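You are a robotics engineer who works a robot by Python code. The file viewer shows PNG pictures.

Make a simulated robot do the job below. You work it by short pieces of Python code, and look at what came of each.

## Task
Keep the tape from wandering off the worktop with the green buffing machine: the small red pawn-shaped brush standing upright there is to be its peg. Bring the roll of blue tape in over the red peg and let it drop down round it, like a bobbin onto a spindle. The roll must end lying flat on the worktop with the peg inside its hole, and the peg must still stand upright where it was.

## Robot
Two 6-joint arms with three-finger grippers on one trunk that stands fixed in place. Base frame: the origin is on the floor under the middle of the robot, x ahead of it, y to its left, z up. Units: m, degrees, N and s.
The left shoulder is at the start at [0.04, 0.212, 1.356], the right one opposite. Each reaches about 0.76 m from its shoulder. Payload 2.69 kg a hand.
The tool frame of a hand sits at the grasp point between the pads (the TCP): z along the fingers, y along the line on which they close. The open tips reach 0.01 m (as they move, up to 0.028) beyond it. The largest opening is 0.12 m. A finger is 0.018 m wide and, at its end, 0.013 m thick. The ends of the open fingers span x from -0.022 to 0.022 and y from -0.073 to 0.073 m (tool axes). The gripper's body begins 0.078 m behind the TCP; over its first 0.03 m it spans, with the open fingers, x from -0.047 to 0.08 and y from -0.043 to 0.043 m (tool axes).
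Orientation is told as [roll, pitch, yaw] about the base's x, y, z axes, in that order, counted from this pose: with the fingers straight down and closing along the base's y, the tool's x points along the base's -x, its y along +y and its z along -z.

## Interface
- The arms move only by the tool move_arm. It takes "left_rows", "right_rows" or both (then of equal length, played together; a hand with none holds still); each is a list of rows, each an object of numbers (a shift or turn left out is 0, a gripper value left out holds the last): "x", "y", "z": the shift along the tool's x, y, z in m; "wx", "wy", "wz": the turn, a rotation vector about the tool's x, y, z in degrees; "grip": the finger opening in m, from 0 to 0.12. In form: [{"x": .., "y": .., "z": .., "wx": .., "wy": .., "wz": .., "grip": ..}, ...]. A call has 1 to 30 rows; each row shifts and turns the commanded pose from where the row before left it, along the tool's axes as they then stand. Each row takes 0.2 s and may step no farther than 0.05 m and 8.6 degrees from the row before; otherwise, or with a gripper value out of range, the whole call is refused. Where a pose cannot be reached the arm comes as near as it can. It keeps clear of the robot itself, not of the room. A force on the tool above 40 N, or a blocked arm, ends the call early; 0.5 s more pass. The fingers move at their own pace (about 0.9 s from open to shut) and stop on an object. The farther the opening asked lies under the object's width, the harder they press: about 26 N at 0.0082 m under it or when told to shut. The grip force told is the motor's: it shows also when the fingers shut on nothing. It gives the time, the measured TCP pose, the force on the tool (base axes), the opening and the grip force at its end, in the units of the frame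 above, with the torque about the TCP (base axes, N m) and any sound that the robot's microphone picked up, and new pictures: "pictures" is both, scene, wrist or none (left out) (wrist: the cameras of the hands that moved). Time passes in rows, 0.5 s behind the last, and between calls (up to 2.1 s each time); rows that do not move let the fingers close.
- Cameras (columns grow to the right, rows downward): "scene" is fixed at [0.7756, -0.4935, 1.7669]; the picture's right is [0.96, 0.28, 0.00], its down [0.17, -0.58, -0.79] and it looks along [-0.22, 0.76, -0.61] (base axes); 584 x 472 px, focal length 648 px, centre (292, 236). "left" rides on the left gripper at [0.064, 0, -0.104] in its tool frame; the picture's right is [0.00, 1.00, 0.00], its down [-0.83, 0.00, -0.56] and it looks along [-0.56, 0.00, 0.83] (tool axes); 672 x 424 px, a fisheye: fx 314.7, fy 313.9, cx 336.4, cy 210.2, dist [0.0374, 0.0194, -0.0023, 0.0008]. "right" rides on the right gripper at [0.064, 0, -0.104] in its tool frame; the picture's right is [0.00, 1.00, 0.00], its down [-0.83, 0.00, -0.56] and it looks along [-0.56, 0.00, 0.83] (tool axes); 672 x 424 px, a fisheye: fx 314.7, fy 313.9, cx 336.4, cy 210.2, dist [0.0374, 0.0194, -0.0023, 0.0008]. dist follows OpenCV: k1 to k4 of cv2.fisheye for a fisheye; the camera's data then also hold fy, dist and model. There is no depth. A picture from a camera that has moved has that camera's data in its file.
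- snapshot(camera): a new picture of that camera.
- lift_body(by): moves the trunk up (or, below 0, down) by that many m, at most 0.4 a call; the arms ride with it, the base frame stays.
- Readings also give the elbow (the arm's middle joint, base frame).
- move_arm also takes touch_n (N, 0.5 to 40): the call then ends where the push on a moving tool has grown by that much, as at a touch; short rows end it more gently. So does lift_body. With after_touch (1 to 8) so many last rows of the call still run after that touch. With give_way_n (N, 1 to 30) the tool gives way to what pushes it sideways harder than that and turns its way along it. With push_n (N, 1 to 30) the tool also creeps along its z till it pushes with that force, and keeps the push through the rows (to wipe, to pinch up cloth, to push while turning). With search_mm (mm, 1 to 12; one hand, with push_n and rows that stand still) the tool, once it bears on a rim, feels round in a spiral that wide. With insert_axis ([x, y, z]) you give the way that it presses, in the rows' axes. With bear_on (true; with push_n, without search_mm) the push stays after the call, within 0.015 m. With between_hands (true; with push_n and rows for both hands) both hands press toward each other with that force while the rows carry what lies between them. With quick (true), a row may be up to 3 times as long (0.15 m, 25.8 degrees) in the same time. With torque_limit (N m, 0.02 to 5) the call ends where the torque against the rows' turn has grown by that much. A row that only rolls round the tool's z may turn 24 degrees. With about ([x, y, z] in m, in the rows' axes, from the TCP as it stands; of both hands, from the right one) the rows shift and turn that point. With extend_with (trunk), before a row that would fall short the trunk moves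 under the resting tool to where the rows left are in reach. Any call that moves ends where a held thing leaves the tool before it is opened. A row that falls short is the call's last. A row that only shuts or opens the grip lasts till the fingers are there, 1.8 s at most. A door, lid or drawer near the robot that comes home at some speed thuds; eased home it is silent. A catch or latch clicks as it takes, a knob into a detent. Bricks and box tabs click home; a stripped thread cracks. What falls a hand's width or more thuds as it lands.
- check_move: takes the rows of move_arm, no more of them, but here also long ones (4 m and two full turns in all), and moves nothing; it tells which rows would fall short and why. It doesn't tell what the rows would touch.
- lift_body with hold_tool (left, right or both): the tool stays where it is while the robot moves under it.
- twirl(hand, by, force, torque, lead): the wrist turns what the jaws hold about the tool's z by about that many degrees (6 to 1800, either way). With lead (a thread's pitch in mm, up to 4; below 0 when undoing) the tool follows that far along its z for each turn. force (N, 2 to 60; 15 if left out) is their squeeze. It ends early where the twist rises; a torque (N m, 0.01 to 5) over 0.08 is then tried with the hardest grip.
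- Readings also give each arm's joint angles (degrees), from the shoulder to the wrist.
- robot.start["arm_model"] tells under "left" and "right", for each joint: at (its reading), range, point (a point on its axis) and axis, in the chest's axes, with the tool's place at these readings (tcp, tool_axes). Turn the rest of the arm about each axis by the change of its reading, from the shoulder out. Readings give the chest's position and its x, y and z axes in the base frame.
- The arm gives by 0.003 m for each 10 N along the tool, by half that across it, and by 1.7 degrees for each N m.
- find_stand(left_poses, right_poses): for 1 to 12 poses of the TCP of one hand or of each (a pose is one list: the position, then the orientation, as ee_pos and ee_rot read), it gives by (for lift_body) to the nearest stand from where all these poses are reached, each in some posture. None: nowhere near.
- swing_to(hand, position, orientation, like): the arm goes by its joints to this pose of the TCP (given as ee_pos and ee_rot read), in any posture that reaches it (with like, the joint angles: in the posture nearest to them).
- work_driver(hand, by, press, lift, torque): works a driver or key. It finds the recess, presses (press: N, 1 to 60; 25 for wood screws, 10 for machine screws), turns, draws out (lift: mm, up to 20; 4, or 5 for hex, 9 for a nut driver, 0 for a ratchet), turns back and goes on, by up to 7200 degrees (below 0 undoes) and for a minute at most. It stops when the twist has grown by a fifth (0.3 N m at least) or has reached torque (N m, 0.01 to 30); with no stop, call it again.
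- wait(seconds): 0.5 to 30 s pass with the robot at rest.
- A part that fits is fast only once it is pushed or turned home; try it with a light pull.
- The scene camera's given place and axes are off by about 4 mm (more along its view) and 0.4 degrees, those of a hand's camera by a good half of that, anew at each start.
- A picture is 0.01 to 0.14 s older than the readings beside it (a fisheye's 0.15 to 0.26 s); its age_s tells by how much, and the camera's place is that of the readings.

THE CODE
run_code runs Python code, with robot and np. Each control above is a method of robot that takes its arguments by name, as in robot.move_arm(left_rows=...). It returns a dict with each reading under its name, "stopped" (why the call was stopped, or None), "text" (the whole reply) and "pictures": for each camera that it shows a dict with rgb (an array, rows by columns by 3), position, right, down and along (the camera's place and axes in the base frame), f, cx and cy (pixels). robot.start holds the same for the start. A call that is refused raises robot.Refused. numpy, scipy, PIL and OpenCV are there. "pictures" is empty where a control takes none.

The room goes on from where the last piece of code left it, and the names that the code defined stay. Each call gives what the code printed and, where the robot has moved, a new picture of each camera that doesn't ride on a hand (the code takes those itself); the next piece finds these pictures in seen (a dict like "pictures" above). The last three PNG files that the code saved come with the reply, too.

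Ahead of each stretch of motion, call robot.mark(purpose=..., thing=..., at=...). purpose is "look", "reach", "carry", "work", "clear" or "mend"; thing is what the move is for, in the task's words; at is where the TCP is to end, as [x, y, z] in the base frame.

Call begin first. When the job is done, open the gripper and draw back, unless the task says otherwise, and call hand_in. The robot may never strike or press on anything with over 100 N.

Request:
begin()

```text
The code runs in /workdir/runs/start0.
clock: 0.0
left_ee_pos: [0.2688, 0.3246, 1.1282]
left_ee_rot: [0.0, 0.0, 0.0]
left_force: [0.6, 0.0, -0.8]
left_ft_torque: [-0.03, 0.0, 0.0]
left_width: 0.1202
left_finger_force: 0.2
left_joint angles: [-23.2, 126.2, 0.0, 135.9, 97.3, -48.4, 50.8]
left_elbow: [0.1375, 0.4463, 1.5017]
right_ee_pos: [0.5216, -0.3878, 1.1369]
right_ee_rot: [0.0, 0.0, 0.0]
right_force: [0.2, 0.1, 0.5]
right_ft_torque: [0.02, 0.01, 0.0]
right_width: 0.1202
right_finger_force: 0.1
right_joint angles: [68.1, 21.5, 0.0, 45.9, 8.7, -115.2, -16.3]
right_elbow: [0.3031, -0.3194, 1.2804]
trunk travel left (down, up): [-0.483, 0.015]
chest position: [0.0, 0.0004, 1.3561]
chest axes: [[1.0, 0.0, -0.0002], [0.0, 1.0, -0.0001], [0.0002, 0.0001, 1.0]]
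at 0 s; pictures: scene
```

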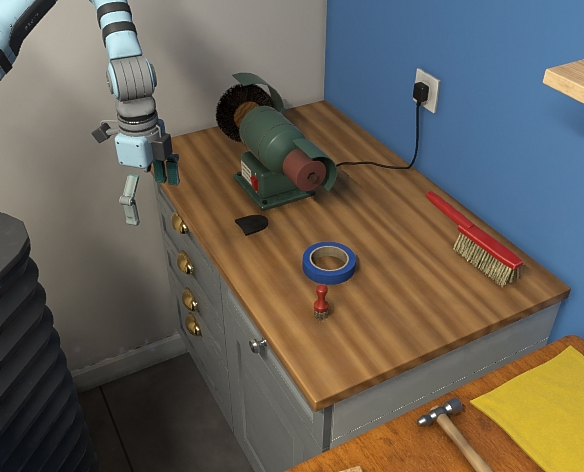

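```python
from PIL import Image
import cv2
print(robot.start.keys())
print(robot.start['text'])
print(robot.start['arm_model'])
P={}
for c in ['scene','left','right']:
    r=robot.snapshot(camera=c)
    p=r['pictures'][c]; P[c]=p
    print(c,{k:v for k,v in p.items() if k!='rgb'})
Image.fromarray(P['left']['rgb']).save('l.png')
Image.fromarray(P['right']['rgb']).save('r.png')
Image.fromarray(P['scene']['rgb']).crop((270,220,390,340)).resize((960,960),Image.BICUBIC).save('s.png')
```

```text
dict_keys(['stopped', 'text', 'clock', 'left_ee_pos', 'left_ee_rot', 'left_force', 'left_ft_torque', 'left_width', 'left_finger_force', 'left_joint angles', 'left_elbow', 'right_ee_pos', 'right_ee_rot', 'right_force', 'right_ft_torque', 'right_width', 'right_finger_force', 'right_joint angles', 'right_elbow', 'trunk travel left (down, up)', 'chest position', 'chest axes', 'pictures', 'arm_model'])
clock: 0.0
left_ee_pos: [0.2688, 0.3246, 1.1282]
left_ee_rot: [0.0, 0.0, 0.0]
left_force: [0.6, 0.0, -0.8]
left_ft_torque: [-0.03, 0.0, 0.0]
left_width: 0.1202
left_finger_force: 0.2
left_joint angles: [-23.2, 126.2, 0.0, 135.9, 97.3, -48.4, 50.8]
left_elbow: [0.1375, 0.4463, 1.5017]
right_ee_pos: [0.5216, -0.3878, 1.1369]
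right_ee_rot: [0.0, 0.0, 0.0]
right_force: [0.2, 0.1, 0.5]
right_ft_torque: [0.02, 0.01, 0.0]
right_width: 0.1202
right_finger_force: 0.1
right_joint angles: [68.1, 21.5, 0.0, 45.9, 8.7, -115.2, -16.3]
right_elbow: [0.3031, -0.3194, 1.2804]
trunk travel left (down, up): [-0.483, 0.015]
chest position: [0.0, 0.0004, 1.3561]
chest axes: [[1.0, 0.0, -0.0002], [0.0, 1.0, -0.0001], [0.0002, 0.0001, 1.0]]
{'left': {'at': [-23.18, 126.2, 0.0, 135.91, 97.28, -48.39, 50.82], 'range': [[-66.0, 170.0], [-23.0, 147.0], [0.0, 0.0], [2.0, 144.0], [-164.0, 164.0], [-115.0, 115.0], [-172.0, 172.0]], 'point': [[0.0398, 0.1473, 0.0001], [0.0398, 0.212, 0.0001], [0.0602, 0.283, 0.0479], [0.1333, 0.4485, 0.1484], [0.1923, 0.4198, 0.1003], [0.2691, 0.3256, -0.0075], [0.2691, 0.3256, -0.0625]], 'axis': [[0.0, -1.0, -0.0001], [0.9194, 0.0, -0.3934], [0.0, 0.0, 0.0], [-0.3175, 0.5906, -0.7419], [-0.4727, 0.5796, 0.6637], [-0.7751, -0.6318, -0.0004], [-0.0005, 0.0001, 1.0]], 'slides': [False, False, False, False, False, False, False], 'tcp': [0.2692, 0.3256, -0.2279], 'tool_axes': [[-1.0, -0.0001, -0.0005], [-0.0001, 1.0, -0.0001], [0.0005, -0.0001, -1.0]]}, 'right': {'at': [68.12, 21.48, 0.0, 45.89, 8.68, -115.16, -16.34], 'range': [[-66.0, 170.0], [-23.0, 147.0], [0.0, 0.0], [2.0, 144.0], [-164.0, 164.0], [-115.0, 115.0], [-172.0, 172.0]], 'point': [[0.0398, -0.1474, 0.0001], [0.0398, -0.2121, 0.0001], [0.1157, -0.2443, -0.0304], [0.3032, -0.3195, -0.0758], [0.3796, -0.3463, -0.0681], [0.5207, -0.3877, 0.001], [0.5207, -0.3877, -0.054]], 'axis': [[0.0, -1.0, -0.0001], [-0.3724, 0.0, -0.9281], [0.0, 0.0, 0.0], [-0.3399, -0.9305, 0.1364], [0.8685, -0.2549, 0.4252], [-0.2815, -0.9596, -0.0003], [0.0, 0.0003, -1.0]], 'slides': [False, False, False, False, False, False, False], 'tcp': [0.5207, -0.3876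, -0.2194], 'tool_axes': [[-1.0, 0.0003, 0.0], [0.0003, 1.0, 0.0003], [0.0, 0.0003, -1.0]]}}
scene {'position': array([ 0.7756, -0.4935,  1.7669]), 'right': array([0.9595, 0.2817, 0.    ]), 'down': array([ 0.1714, -0.5835, -0.7938]), 'along': array([-0.2237,  0.7616, -0.6082]), 'f': 648.4, 'cx': 292.0, 'cy': 236.0, 'age_s': 0.093}
left {'position': array([0.2051, 0.3253, 1.2301]), 'right': array([ 0.0042,  1.    , -0.0013]), 'down': array([ 0.8314, -0.0027,  0.5555]), 'along': array([ 0.5555, -0.0034, -0.8315]), 'f': 314.7, 'cx': 336.4, 'cy': 210.2, 'fy': 313.9, 'dist': array([ 0.0374,  0.0194, -0.0023,  0.0008]), 'model': 'fisheye', 'age_s': 0.197}
right {'position': array([ 0.4582, -0.3874,  1.24  ]), 'right': array([-4.8e-03,  1.0e+00,  1.0e-04]), 'down': array([0.831 , 0.004 , 0.5563]), 'along': array([ 0.5563,  0.0029, -0.831 ]), 'f': 314.7, 'cx': 336.4, 'cy': 210.2, 'fy': 313.9, 'dist': array([ 0.0374,  0.0194, -0.0023,  0.0008]), 'model': 'fisheye', 'age_s': 0.217}
at 0 s; pictures: l.png, r.png, s.png
```

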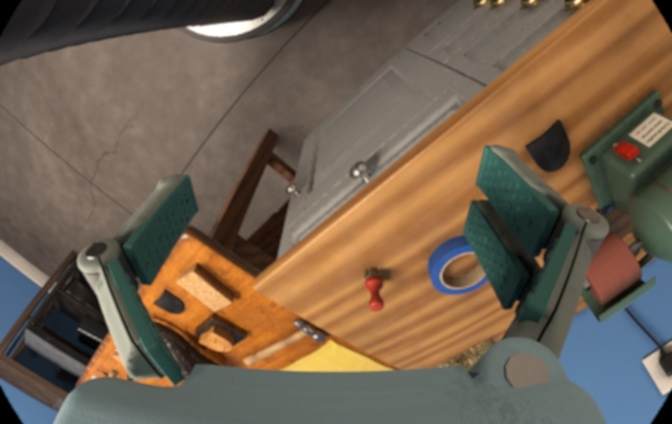

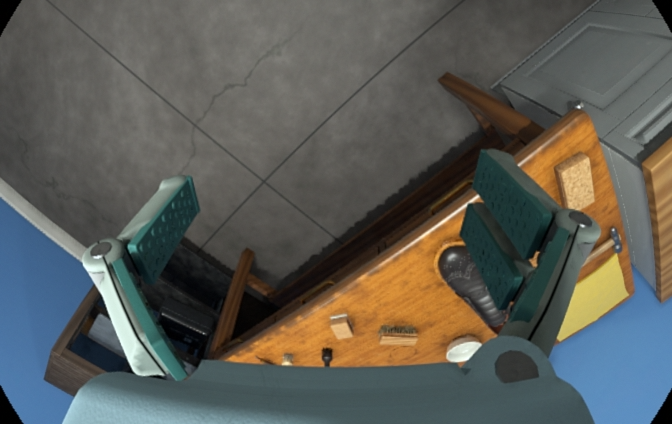

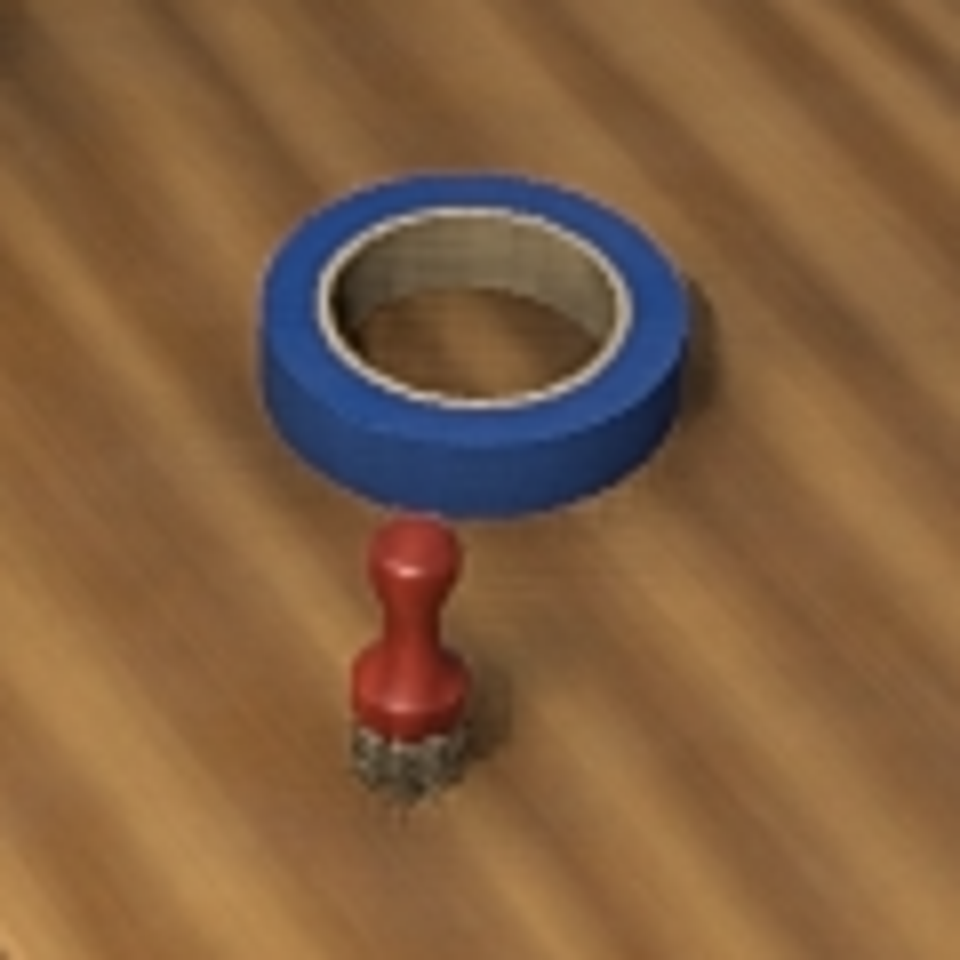

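```python
def ray(p,u,v):
    if p.get('model')=='fisheye':
        K=np.array([[p['f'],0,p['cx']],[0,p['fy'],p['cy']],[0,0,1]])
        x,y=cv2.fisheye.undistortPoints(np.array([[[u,v]]],float),K,np.array(p['dist'],float))[0,0]
    else:
        x,y=(u-p['cx'])/p['f'],(v-p['cy'])/p['f']
    d=p['along']+x*p['right']+y*p['down']
    return np.array(p['position']),d/np.linalg.norm(d)
def proj(p,X):
    X=np.atleast_2d(X)-p['position']
    c=np.stack([X@p['right'],X@p['down'],X@p['along']],1)
    if p.get('model')=='fisheye':
        r=np.hypot(c[:,0],c[:,1]);th=np.arctan2(r,c[:,2]);k=p['dist']
        td=th*(1+k[0]*th**2+k[1]*th**4+k[2]*th**6+k[3]*th**8)
        return np.stack([p['cx']+p['f']*td*c[:,0]/r,p['cy']+p['fy']*td*c[:,1]/r],1)
    return np.stack([p['cx']+p['f']*c[:,0]/c[:,2],p['cy']+p['f']*c[:,1]/c[:,2]],1)
def tri(rs):
    A=np.zeros((3,3));b=np.zeros(3)
    for o,d in rs:
        M=np.eye(3)-np.outer(d,d);A+=M;b+=M@o
    X=np.linalg.solve(A,b)
    return X,[np.linalg.norm(np.cross(X-o,d)) for o,d in rs]
def onz(p,u,v,z):
    o,d=ray(p,u,v);return o+d*(z-o[2])/d[2]
def crop(p,box,s,name):
    im=Image.fromarray(p['rgb']).crop(box);im=im.resize((im.width*s,im.height*s),Image.BICUBIC);im.save(name)
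crop(P['left'],(340,220,500,330),6,'l.png')
crop(P['left'],(230,120,400,360),4,'l2.png')
crop(P['scene'],(140,60,584,472),2,'s.png')
```

```text
at 0 s; pictures: l.png, l2.png, s.png
```

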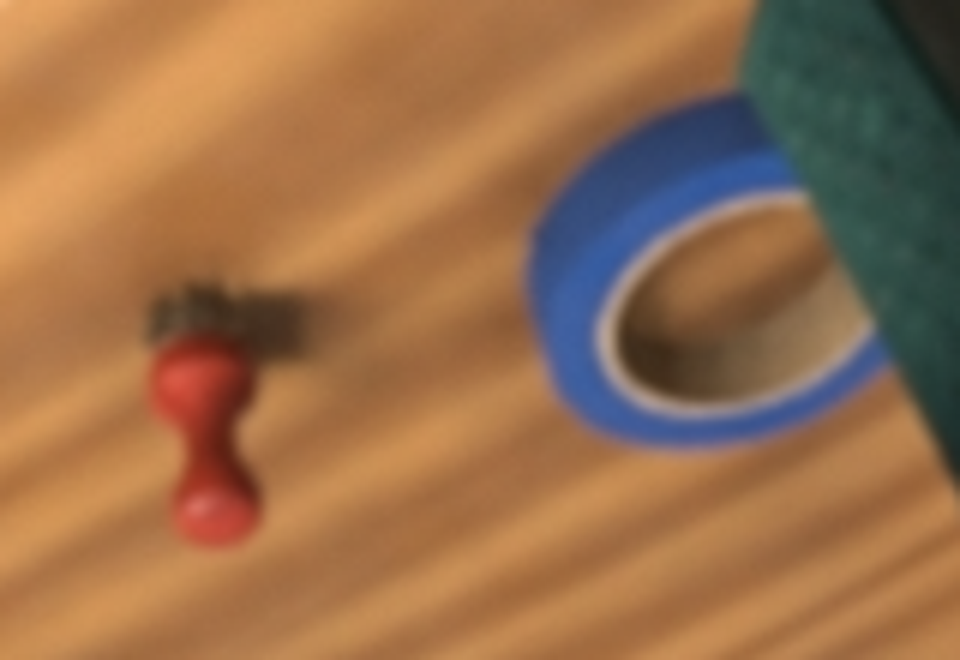

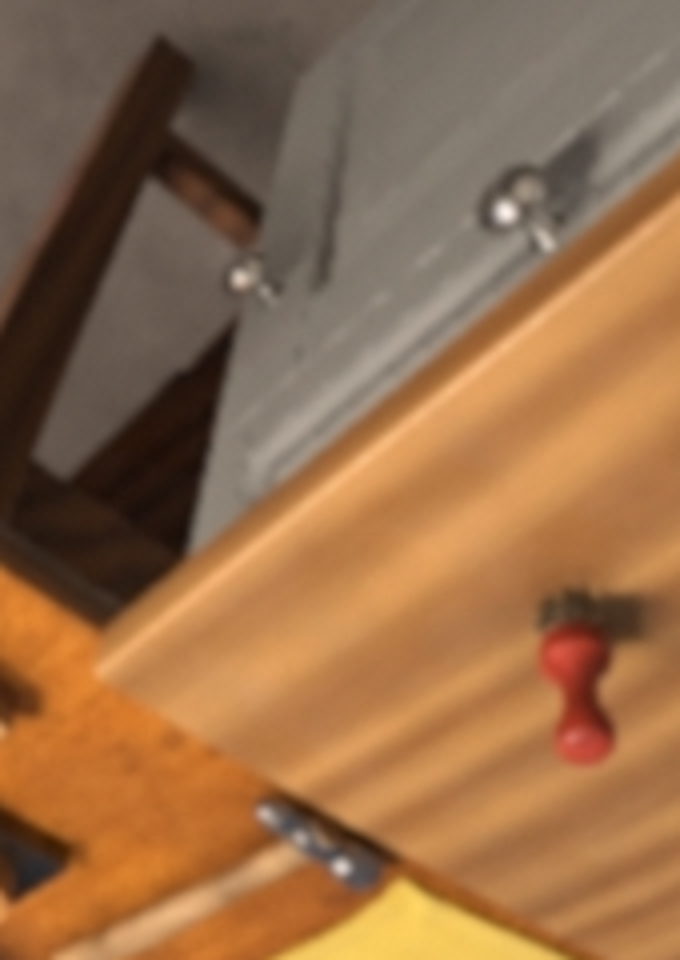

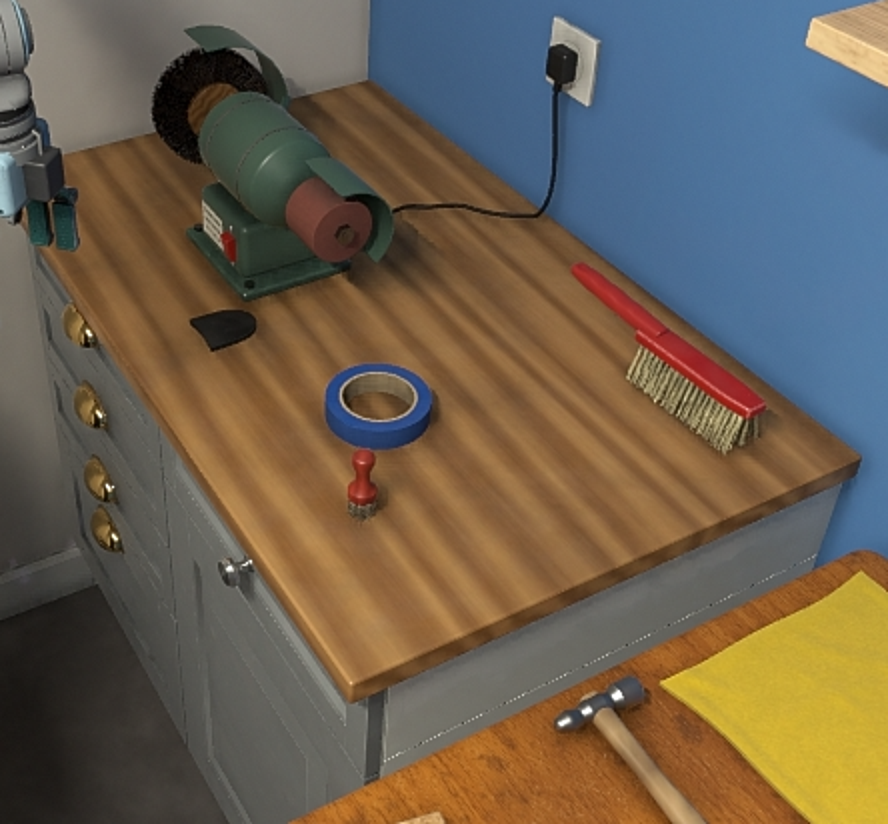

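```python
S=P['scene'];L=P['left']
s8=lambda x,y:(270+x/8,220+y/8)
l6=lambda x,y:(340+x/6-.5,220+y/6-.5)
print('head',tri([ray(S,*s8(414,560)),ray(L,*l6(216,508))]))
print('body',tri([ray(S,*s8(410,690)),ray(L,*l6(203,383))]))
print('base',tri([ray(S,*s8(407,768)),ray(L,*l6(198,315))]))
print('corner',tri([ray(S,140+352/2,60+686/2),ray(L,230+100/4-.5,120+671/4-.5)]))
print('knob',tri([ray(S,140+229/2,60+572/2),ray(L,230+514/4-.5,120+203/4-.5)]))
from scipy.optimize import least_squares
# core top (outer edge of the pale ring)
sc=[s8(*q) for q in [(319,305),(632,308),(476,207),(476,409),(360,238),(590,238),(363,378),(588,378)]]
lc=[l6(*q) for q in [(598,335),(700,418),(780,190),(660,235),(620,385),(800,392),(860,343),(720,203),(615,285)]]
so=[s8(*q) for q in [(260,312),(691,310),(476,173),(476,446),(330,210),(620,208)]]
lo=[l6(*q) for q in [(680,450),(800,428),(880,372),(590,428)]]
for z in [0.87,0.88,0.89,0.90,0.91,0.92,0.93]:
    out=[]
    for p,pts in [(S,sc),(L,lc),(S,so)]:
        X=np.array([onz(p,*q,z)[:2] for q in pts])
        f=least_squares(lambda a:np.linalg.norm(X-a[:2],axis=1)-a[2],[*X.mean(0),.04])
        out.append((f.x.round(4),np.abs(f.fun).max().round(4)))
    print(z,out)
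```

```text
head (array([0.57092859, 0.38582695, 0.94043057]), [np.float64(0.007765154128712833), np.float64(0.0077651541287127295)])
body (array([0.57075921, 0.38616006, 0.89844513]), [np.float64(0.00775421751145444), np.float64(0.007754217511454599)])
base (array([0.57079764, 0.38667363, 0.87268506]), [np.float64(0.007219254464703655), np.float64(0.007219254464703604)])
corner (array([0.6128355 , 0.18559059, 0.87012448]), [np.float64(0.007081541152029543), np.float64(0.007081541152029525)])
knob (array([0.43776239, 0.36345786, 0.77407242]), [np.float64(0.006882286164720831), np.float64(0.006882286164720818)])
0.87 [(array([0.5462, 0.5765, 0.043 ]), np.float64(0.0011)), (array([0.5705, 0.5403, 0.0449]), np.float64(0.0011)), (array([0.5469, 0.5767, 0.0585]), np.float64(0.0012))]
0.88 [(array([0.5488, 0.5646, 0.0425]), np.float64(0.0011)), (array([0.5603, 0.5343, 0.0436]), np.float64(0.001)), (array([0.5495, 0.5647, 0.0579]), np.float64(0.0012))]
0.89 [(array([0.5513, 0.5527, 0.042 ]), np.float64(0.0011)), (array([0.5502, 0.5283, 0.0424]), np.float64(0.001)), (array([0.552 , 0.5528, 0.0572]), np.float64(0.0012))]
0.9 [(array([0.5539, 0.5407, 0.0416]), np.float64(0.0011)), (array([0.5401, 0.5224, 0.0412]), np.float64(0.001)), (array([0.5546, 0.5409, 0.0566]), np.float64(0.0012))]
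0.91 [(array([0.5565, 0.5288, 0.0411]), np.float64(0.0011)), (array([0.5299, 0.5164, 0.0399]), np.float64(0.0009)), (array([0.5571, 0.5289, 0.0559]), np.float64(0.0011))]
0.92 [(array([0.559 , 0.5169, 0.0406]), np.float64(0.0011)), (array([0.5198, 0.5104, 0.0387]), np.float64(0.0009)), (array([0.5597, 0.517 , 0.0553]), np.float64(0.0011))]
0.93 [(array([0.5616, 0.5049, 0.0401]), np.float64(0.001)), (array([0.5096, 0.5044, 0.0374]), np.float64(0.0009)), (array([0.5622, 0.5051, 0.0546]), np.float64(0.0011))]
at 0 s; pictures: none, as the robot has not moved
```

```python
from scipy.spatial.transform import Rotation as Ro
R0=np.diag([-1.,1,-1])
def Rof(rpy): return Ro.from_euler('xyz',rpy,degrees=True).as_matrix()@R0
def rpyof(R): return Ro.from_matrix(R@R0.T).as_euler('xyz',degrees=True)
M=robot.start['arm_model']['left']
def fk(q):
    R=np.eye(3);t=np.zeros(3);pts=[]
    for i in range(7):
        a=np.array(M['axis'][i]);p=np.array(M['point'][i]);pts.append(R@p+t)
        if np.linalg.norm(a)<.5: continue
        Ri=Ro.from_rotvec(a/np.linalg.norm(a)*np.radians(q[i]-M['at'][i])).as_matrix()
        t=R@(p-Ri@p)+t;R=R@Ri
    return R@np.array(M['tcp'])+t,R@np.array(M['tool_axes']).T,pts
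idx=[0,1,3,4,5,6];rg=np.array(M['range'])[idx]
def ik(p,R,cz,q0):
    def full(a): q=np.zeros(7);q[idx]=a;return q
    def f(a):
        pp,RR,_=fk(full(a));return np.r_[(pp+[0,0,cz]-p)*100,Ro.from_matrix(RR@R.T).as_rotvec()*20]
    s=least_squares(f,np.clip(np.array(q0)[idx],rg[:,0]+.1,rg[:,1]-.1),bounds=(rg[:,0],rg[:,1]))
    return full(s.x),np.linalg.norm(s.fun)
q0=np.array(M['at'])
for tilt in [15,20,25,30,35,40]:
    poses=[[0.55,0.535,0.893,0,-tilt,32],[0.55,0.535,1.0,0,-tilt,32],[0.57,0.385,1.0,0,-tilt,20],[0.57,0.385,0.893,0,-tilt,20]]
    print(tilt,robot.find_stand(left_poses=poses)['text'])
    for cz in [1.25,1.2,1.15]:
        o=[]
        for ps in poses:
            q,e=ik(np.array(ps[:3]),Rof(ps[3:]),cz,q0);o.append((q.round().astype(int).tolist(),round(e,2)))
        print('  ',cz,o)
crop(S,(80,90,200,240),6,'s.png')
print('hammer',tri([ray(S,140+600/2,60+705/2),ray(P['right'],616,240)]))
```

```text
15 by: None
   1.25 [([-66, 139, 0, 71, 144, -16, 23], np.float64(8.77)), ([-66, 144, 0, 53, 160, -37, 9], np.float64(3.42)), ([-56, 147, 0, 79, 164, -19, 1], np.float64(6.36)), ([-66, 147, 0, 81, 7, 9, 159], np.float64(8.56))]
   1.2 [([-66, 142, 0, 64, 154, -25, 15], np.float64(5.87)), ([-66, 145, 0, 42, 164, -50, 6], np.float64(2.1)), ([-51, 147, 0, 77, 164, -27, 1], np.float64(6.09)), ([-63, 147, 0, 81, 164, -11, 1], np.float64(7.26))]
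   1.15 [([-66, 143, 0, 54, 160, -36, 10], np.float64(3.66)), ([-66, 147, 0, 32, 164, -61, 5], np.float64(1.65)), ([-45, 147, 0, 75, 164, -34, 1], np.float64(6.21)), ([-57, 147, 0, 79, 164, -18, 1], np.float64(6.44))]
20 by: None
   1.25 [([-66, 139, 0, 73, 135, -12, 32], np.float64(8.18)), ([-66, 144, 0, 55, 158, -33, 11], np.float64(2.4)), ([-56, 147, 0, 81, 164, -15, 1], np.float64(5.65)), ([-66, 147, 0, 83, 21, 5, 145], np.float64(8.04))]
   1.2 [([-66, 141, 0, 66, 149, -20, 19], np.float64(5.08)), ([-66, 145, 0, 43, 163, -46, 7], np.float64(0.94)), ([-51, 147, 0, 79, 164, -22, 1], np.float64(5.41)), ([-63, 147, 0, 82, 164, -6, 1], np.float64(6.55))]
   1.15 [([-66, 143, 0, 56, 157, -31, 12], np.float64(2.67)), ([-65, 147, 0, 33, 164, -57, 5], np.float64(0.44)), ([-44, 147, 0, 79, 160, -28, 4], np.float64(5.54)), ([-57, 147, 0, 81, 164, -14, 1], np.float64(5.72))]
25 by: None
   1.25 [([-66, 139, 0, 75, 117, -9, 49], np.float64(7.71)), ([-66, 143, 0, 57, 155, -27, 14], np.float64(1.45)), ([-57, 147, 0, 83, 164, -9, 0], np.float64(5.05)), ([-66, 147, 0, 85, 117, 2, 48], np.float64(7.63))]
   1.2 [([-66, 141, 0, 68, 140, -15, 28], np.float64(4.4)), ([-65, 145, 0, 47, 160, -40, 9], np.float64(0.0)), ([-50, 147, 0, 83, 156, -16, 9], np.float64(4.82)), ([-66, 147, 0, 79, 35, 7, 131], np.float64(5.72))]
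   1.15 [([-66, 143, 0, 58, 154, -26, 15], np.float64(1.76)), ([-59, 145, 0, 45, 158, -47, 9], np.float64(0.0)), ([-43, 147, 0, 83, 153, -22, 11], np.float64(4.91)), ([-58, 147, 0, 83, 164, -8, 0], np.float64(5.12))]
30 by: -0.2
   1.25 [([-66, 138, 0, 77, 84, -7, 82], np.float64(7.39)), ([-66, 143, 0, 60, 149, -21, 20], np.float64(0.62)), ([-57, 147, 0, 86, 139, -3, 25], np.float64(4.57)), ([-66, 147, 0, 87, 157, 7, 7], np.float64(7.36))]
   1.2 [([-66, 141, 0, 70, 122, -10, 45], np.float64(3.88)), ([-60, 143, 0, 58, 150, -29, 18], np.float64(0.0)), ([-49, 147, 0, 87, 136, -9, 28], np.float64(4.29)), ([-66, 147, 0, 82, 113, 5, 51], np.float64(5.3))]
   1.15 [([-66, 143, 0, 61, 147, -20, 22], np.float64(0.96)), ([-54, 144, 0, 57, 148, -36, 17], np.float64(0.0)), ([-42, 147, 0, 87, 140, -16, 23], np.float64(4.33)), ([-58, 147, 0, 85, 144, -2, 20], np.float64(4.64))]
35 by: -0.2
   1.25 [([-66, 138, 0, 79, 47, -8, 118], np.float64(7.23)), ([-66, 143, 0, 63, 136, -15, 33], np.float64(0.0)), ([-57, 147, 0, 89, 13, -6, 151], np.float64(4.17)), ([-66, 147, 0, 89, 164, 12, 0], np.float64(7.24))]
   1.2 [([-66, 140, 0, 73, 85, -8, 82], np.float64(3.53)), ([-57, 142, 0, 66, 133, -21, 32], np.float64(0.0)), ([-49, 147, 0, 91, 80, -6, 83], np.float64(3.83)), ([-66, 147, 0, 85, 151, 10, 12], np.float64(4.97))]
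   1.15 [([-66, 143, 0, 65, 132, -13, 37], np.float64(0.32)), ([-50, 142, 0, 65, 135, -28, 29], np.float64(0.0)), ([-41, 147, 0, 91, 113, -11, 50], np.float64(3.81)), ([-58, 147, 0, 89, 5, -6, 158], np.float64(4.25))]
40 by: -0.2
   1.25 [([-66, 137, 0, 81, 26, -12, 139], np.float64(7.23)), ([-64, 142, 0, 70, 92, -10, 75], np.float64(0.0)), ([-57, 147, 0, 92, 1, -13, 162], np.float64(3.85)), ([-66, 147, 0, 92, -9, -18, 172], np.float64(7.31))]
   1.2 [([-66, 140, 0, 76, 43, -10, 124], np.float64(3.39)), ([-55, 141, 0, 72, 105, -15, 59], np.float64(0.0)), ([-49, 147, 0, 95, 30, -10, 132], np.float64(3.44)), ([-65, 147, 0, 91, -10, -19, 172], np.float64(4.89))]
   1.15 [([-66, 142, 0, 69, 90, -9, 78], np.float64(0.0)), ([-48, 141, 0, 73, 115, -21, 47], np.float64(0.0)), ([-41, 147, 0, 95, 68, -10, 94], np.float64(3.36)), ([-58, 147, 0, 92, -2, -14, 165], np.float64(3.93))]
hammer (array([0.82716622, 0.27648065, 0.80885841]), [np.float64(0.005072063381861994), np.float64(0.005072063381862037)])
at 0 s; pictures: scene, s.png
```

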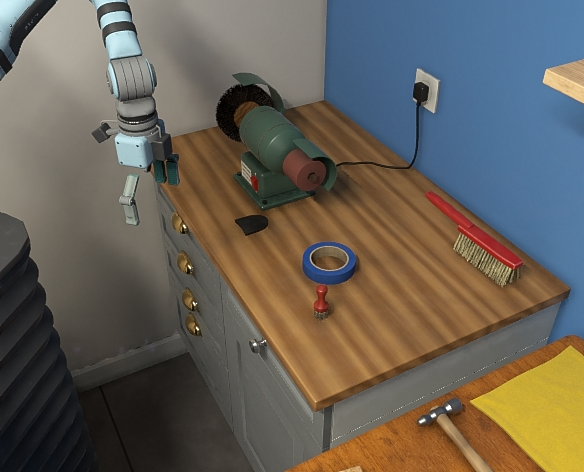

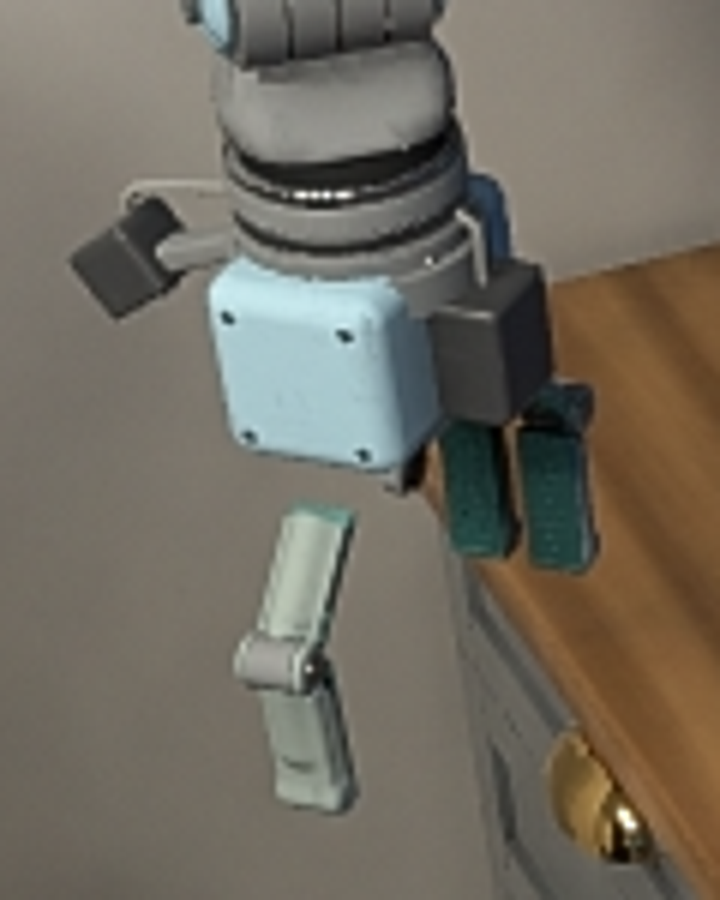

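```python
qd=np.array([65,30,0,45,0,-90,0.])
for tilt in [20,24,27,30,35]:
    poses=[[0.55,0.535,0.893,0,-tilt,32],[0.55,0.535,0.99,0,-tilt,32],[0.57,0.385,0.99,0,-tilt,20],[0.57,0.385,0.893,0,-tilt,20]]
    print(tilt,robot.find_stand(left_poses=poses)['text'])
    for cz in [1.2,1.16,1.12]:
        o=[]
        for ps in poses:
            q,e=ik(np.array(ps[:3]),Rof(ps[3:]),cz,qd);o.append((q.round().astype(int).tolist(),float(round(e,2))))
        print('  ',cz,o)
for n,uv in dict(cornerR=(570,290),far=(324,100),frontfar=(158,186),heel=(252,224),machbase=(263,209),machbase2=(314,195),machbase3=(234,178)).items():
    print(n,onz(S,*uv,0.87).round(3))
print('drum',tri([ray(S,313,178),ray(L,600,283)]))
```

```text
20 by: None
   1.2 [([71, 32, 0, 12, 10, -65, 1], 0.21), ([74, 33, 0, 30, 9, -86, 2], 0.0), ([60, 20, 0, 63, 9, -104, 8], 0.0), ([50, 19, 0, 58, 10, -90, 9], 0.0)]
   1.16 [([69, 33, 0, 24, 10, -77, 2], 0.0), ([80, 33, 0, 28, 5, -89, 1], 0.0), ([65, 20, 0, 63, 8, -109, 7], 0.0), ([54, 20, 0, 62, 10, -96, 9], 0.0)]
   1.12 [([72, 33, 0, 29, 9, -84, 2], 0.0), ([90, 32, 0, 19, 0, -89, 0], 0.0), ([71, 20, 0, 60, 6, -112, 6], 0.0), ([58, 20, 0, 63, 9, -102, 8], 0.0)]
24 by: None
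   1.2 [([58, 33, 0, 34, 15, -73, 5], 0.0), ([65, 35, 0, 44, 13, -89, 5], 0.0), ([56, 21, 0, 70, 10, -103, 9], 0.0), ([46, 20, 0, 65, 10, -88, 10], 0.0)]
   1.16 [([60, 34, 0, 41, 14, -80, 6], 0.0), ([71, 35, 0, 43, 10, -93, 4], 0.0), ([61, 21, 0, 70, 9, -108, 8], 0.0), ([50, 20, 0, 68, 10, -95, 10], 0.0)]
   1.12 [([63, 35, 0, 44, 13, -87, 6], 0.0), ([78, 34, 0, 40, 7, -96, 2], 0.0), ([67, 20, 0, 68, 7, -112, 7], 0.0), ([54, 21, 0, 70, 10, -101, 10], 0.0)]
27 by: -0.2
   1.2 [([53, 34, 0, 43, 16, -73, 8], 0.0), ([61, 36, 0, 51, 15, -89, 7], 0.0), ([53, 21, 0, 75, 10, -102, 10], 0.0), ([43, 20, 0, 69, 10, -87, 11], 0.0)]
   1.16 [([55, 35, 0, 48, 16, -80, 8], 0.0), ([66, 36, 0, 51, 13, -93, 6], 0.0), ([58, 21, 0, 74, 9, -107, 9], 0.0), ([47, 21, 0, 72, 10, -94, 11], 0.0)]
   1.12 [([59, 35, 0, 51, 15, -86, 8], 0.0), ([73, 35, 0, 49, 9, -97, 4], 0.0), ([65, 21, 0, 73, 8, -111, 8], 0.0), ([51, 21, 0, 74, 10, -100, 11], 0.0)]
30 by: -0.2
   1.2 [([48, 34, 0, 49, 17, -72, 10], 0.0), ([57, 36, 0, 57, 16, -88, 10], 0.0), ([51, 22, 0, 79, 10, -101, 11], 0.0), ([41, 20, 0, 73, 10, -85, 12], 0.0)]
   1.16 [([51, 36, 0, 54, 17, -79, 11], 0.0), ([62, 36, 0, 57, 15, -93, 8], 0.0), ([56, 22, 0, 79, 10, -106, 10], 0.0), ([44, 21, 0, 76, 10, -92, 12], 0.0)]
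   1.12 [([55, 36, 0, 57, 17, -86, 10], 0.0), ([69, 36, 0, 55, 12, -97, 6], 0.0), ([62, 21, 0, 77, 8, -110, 9], 0.0), ([48, 22, 0, 78, 10, -98, 12], 0.0)]
35 by: -0.2
   1.2 [([42, 35, 0, 57, 18, -70, 14], 0.0), ([50, 38, 0, 65, 18, -86, 13], 0.0), ([46, 22, 0, 85, 10, -97, 13], 0.0), ([36, 21, 0, 78, 9, -81, 14], 0.0)]
   1.16 [([45, 37, 0, 62, 18, -77, 14], 0.0), ([56, 38, 0, 66, 17, -91, 11], 0.0), ([52, 22, 0, 85, 10, -103, 12], 0.0), ([40, 21, 0, 82, 10, -88, 14], 0.0)]
   1.12 [([49, 38, 0, 65, 18, -83, 13], 0.0), ([62, 38, 0, 65, 15, -96, 9], 0.0), ([58, 22, 0, 84, 9, -108, 10], 0.0), ([44, 22, 0, 84, 10, -95, 13], 0.0)]
cornerR [1.044 0.616 0.87 ]
far [0.345 1.33  0.87 ]
frontfar [0.062 0.734 0.87 ]
heel [0.343 0.647 0.87 ]
machbase [0.349 0.712 0.87 ]
machbase2 [0.451 0.805 0.87 ]
machbase3 [0.233 0.823 0.87 ]
drum (array([0.47812308, 0.68517844, 1.00149824]), [np.float64(0.0033750241695201812), np.float64(0.0033750241695204328)])
at 0 s; pictures: scene
```

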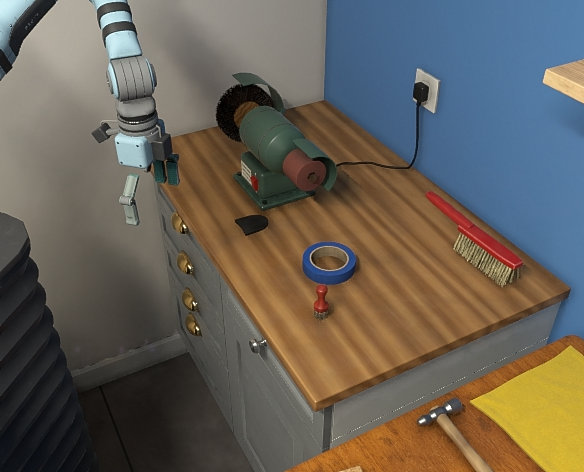

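```python
for tilt in [24,25,26]:
    for ps in [[0.55,0.53,0.89,0,-tilt,32],[0.55,0.53,0.99,0,-tilt,32],[0.57,0.385,1.0,0,-tilt,20],[0.57,0.385,0.89,0,-tilt,20]]:
        print(tilt,ps,robot.find_stand(left_poses=[ps])['text'])
q1,e=ik(np.array([0.524,0.514,0.96+0.19]),Rof([0,-25,32]),1.356,qd);print(q1.round(1),e)
for s in np.linspace(0,1,11):
    p,R,pts=fk(q0+(q1-q0)*s);print(round(s,1),(p+[0,0,1.356]).round(3),R[:,2].round(2),(pts[3]+[0,0,1.356]).round(2),(pts[5]+[0,0,1.356]).round(2))
print(robot.find_stand(left_poses=[[0.524,0.514,1.15,0,-25,32]])['text'])
```

```text
24 [0.55, 0.53, 0.89, 0, -24, 32] by: None
24 [0.55, 0.53, 0.99, 0, -24, 32] by: None
24 [0.57, 0.385, 1.0, 0, -24, 20] by: -0.1
24 [0.57, 0.385, 0.89, 0, -24, 20] by: -0.2
25 [0.55, 0.53, 0.89, 0, -25, 32] by: None
25 [0.55, 0.53, 0.99, 0, -25, 32] by: None
25 [0.57, 0.385, 1.0, 0, -25, 20] by: -0.1
25 [0.57, 0.385, 0.89, 0, -25, 20] by: -0.2
26 [0.55, 0.53, 0.89, 0, -26, 32] by: -0.3
26 [0.55, 0.53, 0.99, 0, -26, 32] by: -0.2
26 [0.57, 0.385, 1.0, 0, -26, 20] by: -0.1
26 [0.57, 0.385, 0.89, 0, -26, 20] by: -0.2
[ 53.8  37.4   0.   65.9  19.1 -98.6  12.5] 1.7873174704730803e-12
0.0 [0.269 0.326 1.128] [ 0. -0. -1.] [0.13 0.45 1.5 ] [0.27 0.33 1.35]
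0.1 [0.33  0.367 1.152] [ 0.22  0.04 -0.98] [0.1  0.47 1.48] [0.28 0.36 1.37]
0.2 [0.377 0.416 1.181] [ 0.39  0.1  -0.92] [0.08 0.49 1.44] [0.29 0.39 1.38]
0.3 [0.408 0.466 1.206] [ 0.51  0.18 -0.84] [0.07 0.5  1.4 ] [0.3  0.43 1.39]
0.4 [0.427 0.515 1.222] [ 0.57  0.26 -0.78] [0.07 0.51 1.36] [0.3  0.46 1.39]
0.5 [0.438 0.555 1.226] [ 0.59  0.32 -0.74] [0.08 0.5  1.32] [0.31 0.48 1.39]
0.6 [0.448 0.583 1.216] [ 0.57  0.36 -0.74] [0.1  0.49 1.29] [0.32 0.5  1.38]
0.7 [0.46  0.593 1.198] [ 0.53  0.37 -0.76] [0.13 0.48 1.26] [0.34 0.51 1.37]
0.8 [0.477 0.585 1.176] [ 0.48  0.34 -0.81] [0.17 0.45 1.24] [0.37 0.51 1.35]
0.9 [0.5   0.558 1.159] [ 0.43  0.29 -0.86] [0.2  0.42 1.24] [0.41 0.49 1.35]
1.0 [0.524 0.514 1.15 ] [ 0.36  0.22 -0.91] [0.24 0.39 1.24] [0.45 0.46 1.35]
by: 0.0
at 0 s; pictures: scene
```

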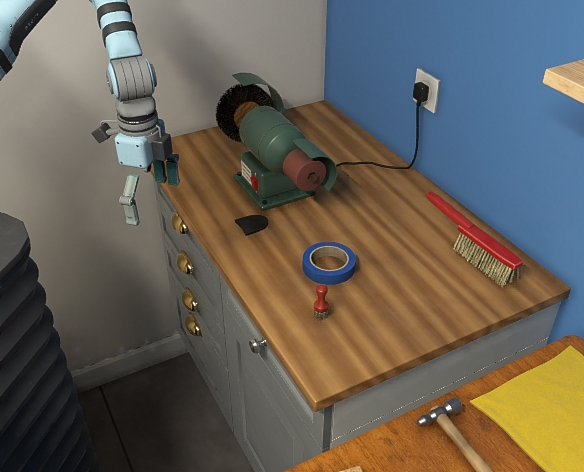

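```python
robot.mark(purpose='reach',thing='roll of blue tape',at=[0.55,0.53,0.892])
r=robot.swing_to(hand='left',position=[0.522,0.511,1.15],orientation=[0,-26,32],like=[float(a) for a in q1])
print(r['text'])
L1=robot.snapshot(camera='left')['pictures']['left'];r1=r
crop(L1,(0,0,672,424),2,'l.png')
```

```text
clock: 2.6
left_ee_pos: [0.5232, 0.5098, 1.1499]
left_ee_rot: [0.0, -26.0, 31.8]
left_force: [-0.2, 0.8, -0.2]
left_ft_torque: [0.04, 0.03, -0.02]
left_width: 0.1202
left_finger_force: 0.1
left_joint angles: [51.8, 37.8, 0.0, 69.1, 19.9, -99.0, 13.7]
left_elbow: [0.238, 0.3901, 1.2354]
right_ee_pos: [0.522, -0.3876, 1.1367]
right_ee_rot: [0.0, 0.0, 0.0]
right_force: [0.1, -0.3, -0.1]
right_ft_torque: [0.0, 0.01, -0.05]
right_width: 0.1202
right_finger_force: 0.2
right_joint angles: [68.2, 21.4, 0.0, 45.7, 8.6, -115.0, -16.4]
right_elbow: [0.3027, -0.3159, 1.2787]
trunk travel left (down, up): [-0.483, 0.015]
chest position: [0.0, 0.0004, 1.3562]
chest axes: [[1.0, -0.0001, -0.0002], [0.0001, 1.0, -0.0001], [0.0002, 0.0001, 1.0]]
at 3 s; pictures: scene, l.png
```

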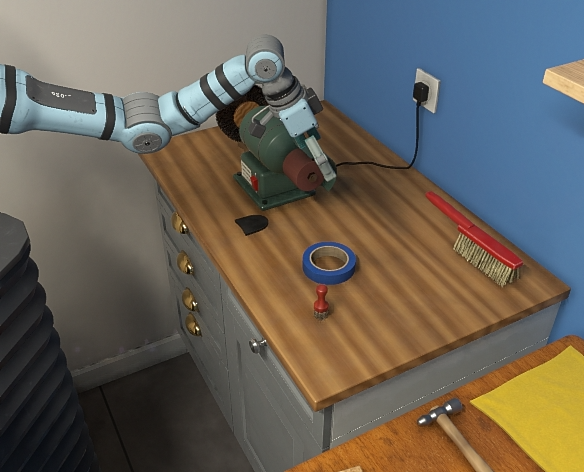

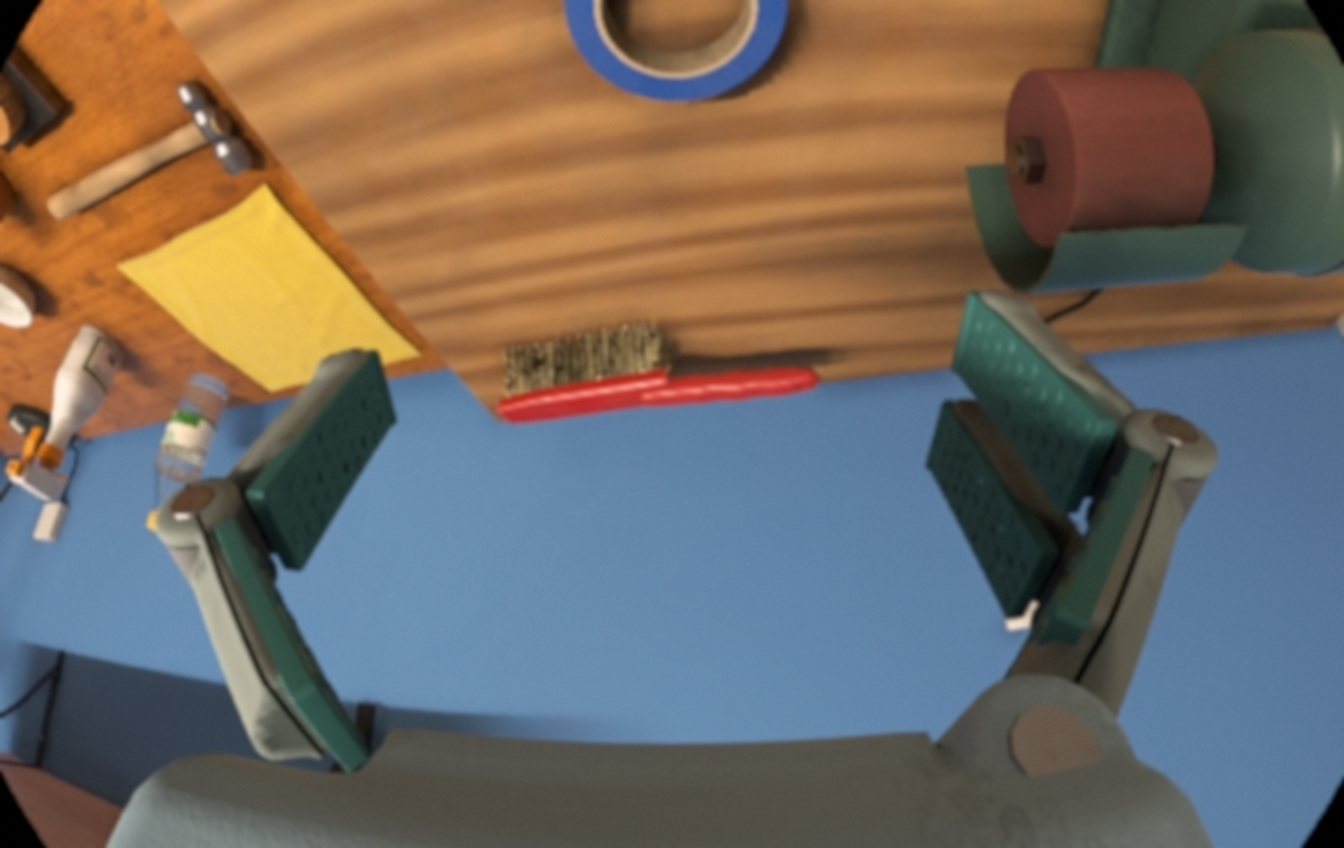

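```python
h=lambda x,y:(x/2-.5,y/2-.5)
print('nut',tri([ray(S,313,178),ray(L1,*h(1020,158))]))
print('guard low',tri([ray(S,140+377/2,60+262/2),ray(L1,*h(968,168))]))
print('guard top',tri([ray(S,140+342/2,60+196/2),ray(L1,*h(1060,233))]))
l1c=[h(*q) for q in [(594,5),(610,48),(680,79),(740,52),(760,5)]]
l1o=[h(*q) for q in [(565,5),(585,57),(680,101),(760,68),(790,5)]]
for z in [0.885,0.89,0.895,0.90,0.905]:
    out=[]
    for p,pts in [(S,sc),(L,lc),(L1,l1c),(L1,l1o)]:
        X=np.array([onz(p,*q,z)[:2] for q in pts])
        f=least_squares(lambda a:np.linalg.norm(X-a[:2],axis=1)-a[2],[.55,.53,.04])
        out.append(f.x.round(4).tolist())
    print(z,out)
print('below right hand',proj(P['right'],[[0.52,-0.39,0.93],[0.52,-0.39,0.8],[0.6,-0.3,0.85]]))
```

```text
nut (array([0.48105854, 0.65701811, 1.01033929]), [np.float64(0.005556324724856073), np.float64(0.0055563247248561825)])
guard low (array([0.51178285, 0.67923602, 0.9685047 ]), [np.float64(0.0053006090993447065), np.float64(0.00530060909934474)])
guard top (array([0.47870793, 0.6494128 , 1.06315628]), [np.float64(0.005641234225999852), np.float64(0.005641234226000162)])
0.885 [[0.5501, 0.5586, 0.0423], [0.5553, 0.5313, 0.043], [0.5521, 0.5319, 0.0433], [0.5514, 0.5318, 0.0587]]
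0.89 [[0.5513, 0.5527, 0.042], [0.5502, 0.5283, 0.0424], [0.5503, 0.5307, 0.0426], [0.5496, 0.5307, 0.0578]]
0.895 [[0.5526, 0.5467, 0.0418], [0.5451, 0.5253, 0.0418], [0.5485, 0.5296, 0.042], [0.5478, 0.5296, 0.057]]
0.9 [[0.5539, 0.5407, 0.0416], [0.5401, 0.5224, 0.0412], [0.5467, 0.5285, 0.0413], [0.5461, 0.5284, 0.0561]]
0.905 [[0.5552, 0.5348, 0.0413], [0.535, 0.5194, 0.0405], [0.545, 0.5273, 0.0407], [0.5443, 0.5273, 0.0552]]
below right hand [[333.39029147  86.01397172]
 [334.22711439  67.63734496]
 [402.05199765 135.58023093]]
at 3 s; pictures: none, as the robot has not moved
```

```python
robot.mark(purpose='reach',thing='roll of blue tape',at=[0.523,0.51,0.96])
r=robot.lift_body(by=-0.19);print(r['text'])
L2=robot.snapshot(camera='left')['pictures']['left'];r2=r
crop(L2,(0,0,672,424),2,'l.png')
```

```text
clock: 5.5
left_ee_pos: [0.5202, 0.5106, 0.9612]
left_ee_rot: [0.0, -26.1, 31.7]
left_force: [-0.4, 0.1, -0.5]
left_ft_torque: [-0.01, -0.01, 0.03]
left_width: 0.1202
left_finger_force: 0.1
left_joint angles: [51.9, 37.9, 0.0, 69.2, 20.0, -99.1, 13.7]
left_elbow: [0.2378, 0.3926, 1.0425]
right_ee_pos: [0.522, -0.3876, 0.9467]
right_ee_rot: [0.0, 0.0, 0.0]
right_force: [-0.8, 0.4, -1.1]
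right_ft_torque: [0.0, 0.03, -0.03]
right_width: 0.1202
right_finger_force: 0.1
right_joint angles: [68.3, 21.5, 0.0, 45.9, 8.6, -115.3, -16.4]
right_elbow: [0.305, -0.3193, 1.0898]
trunk travel left (down, up): [-0.293, 0.205]
chest position: [0.0, -0.0, 1.1662]
chest axes: [[1.0, 0.0, 0.0], [0.0, 1.0, 0.0], [0.0, 0.0, 1.0]]
at 5 s; pictures: scene, l.png
```

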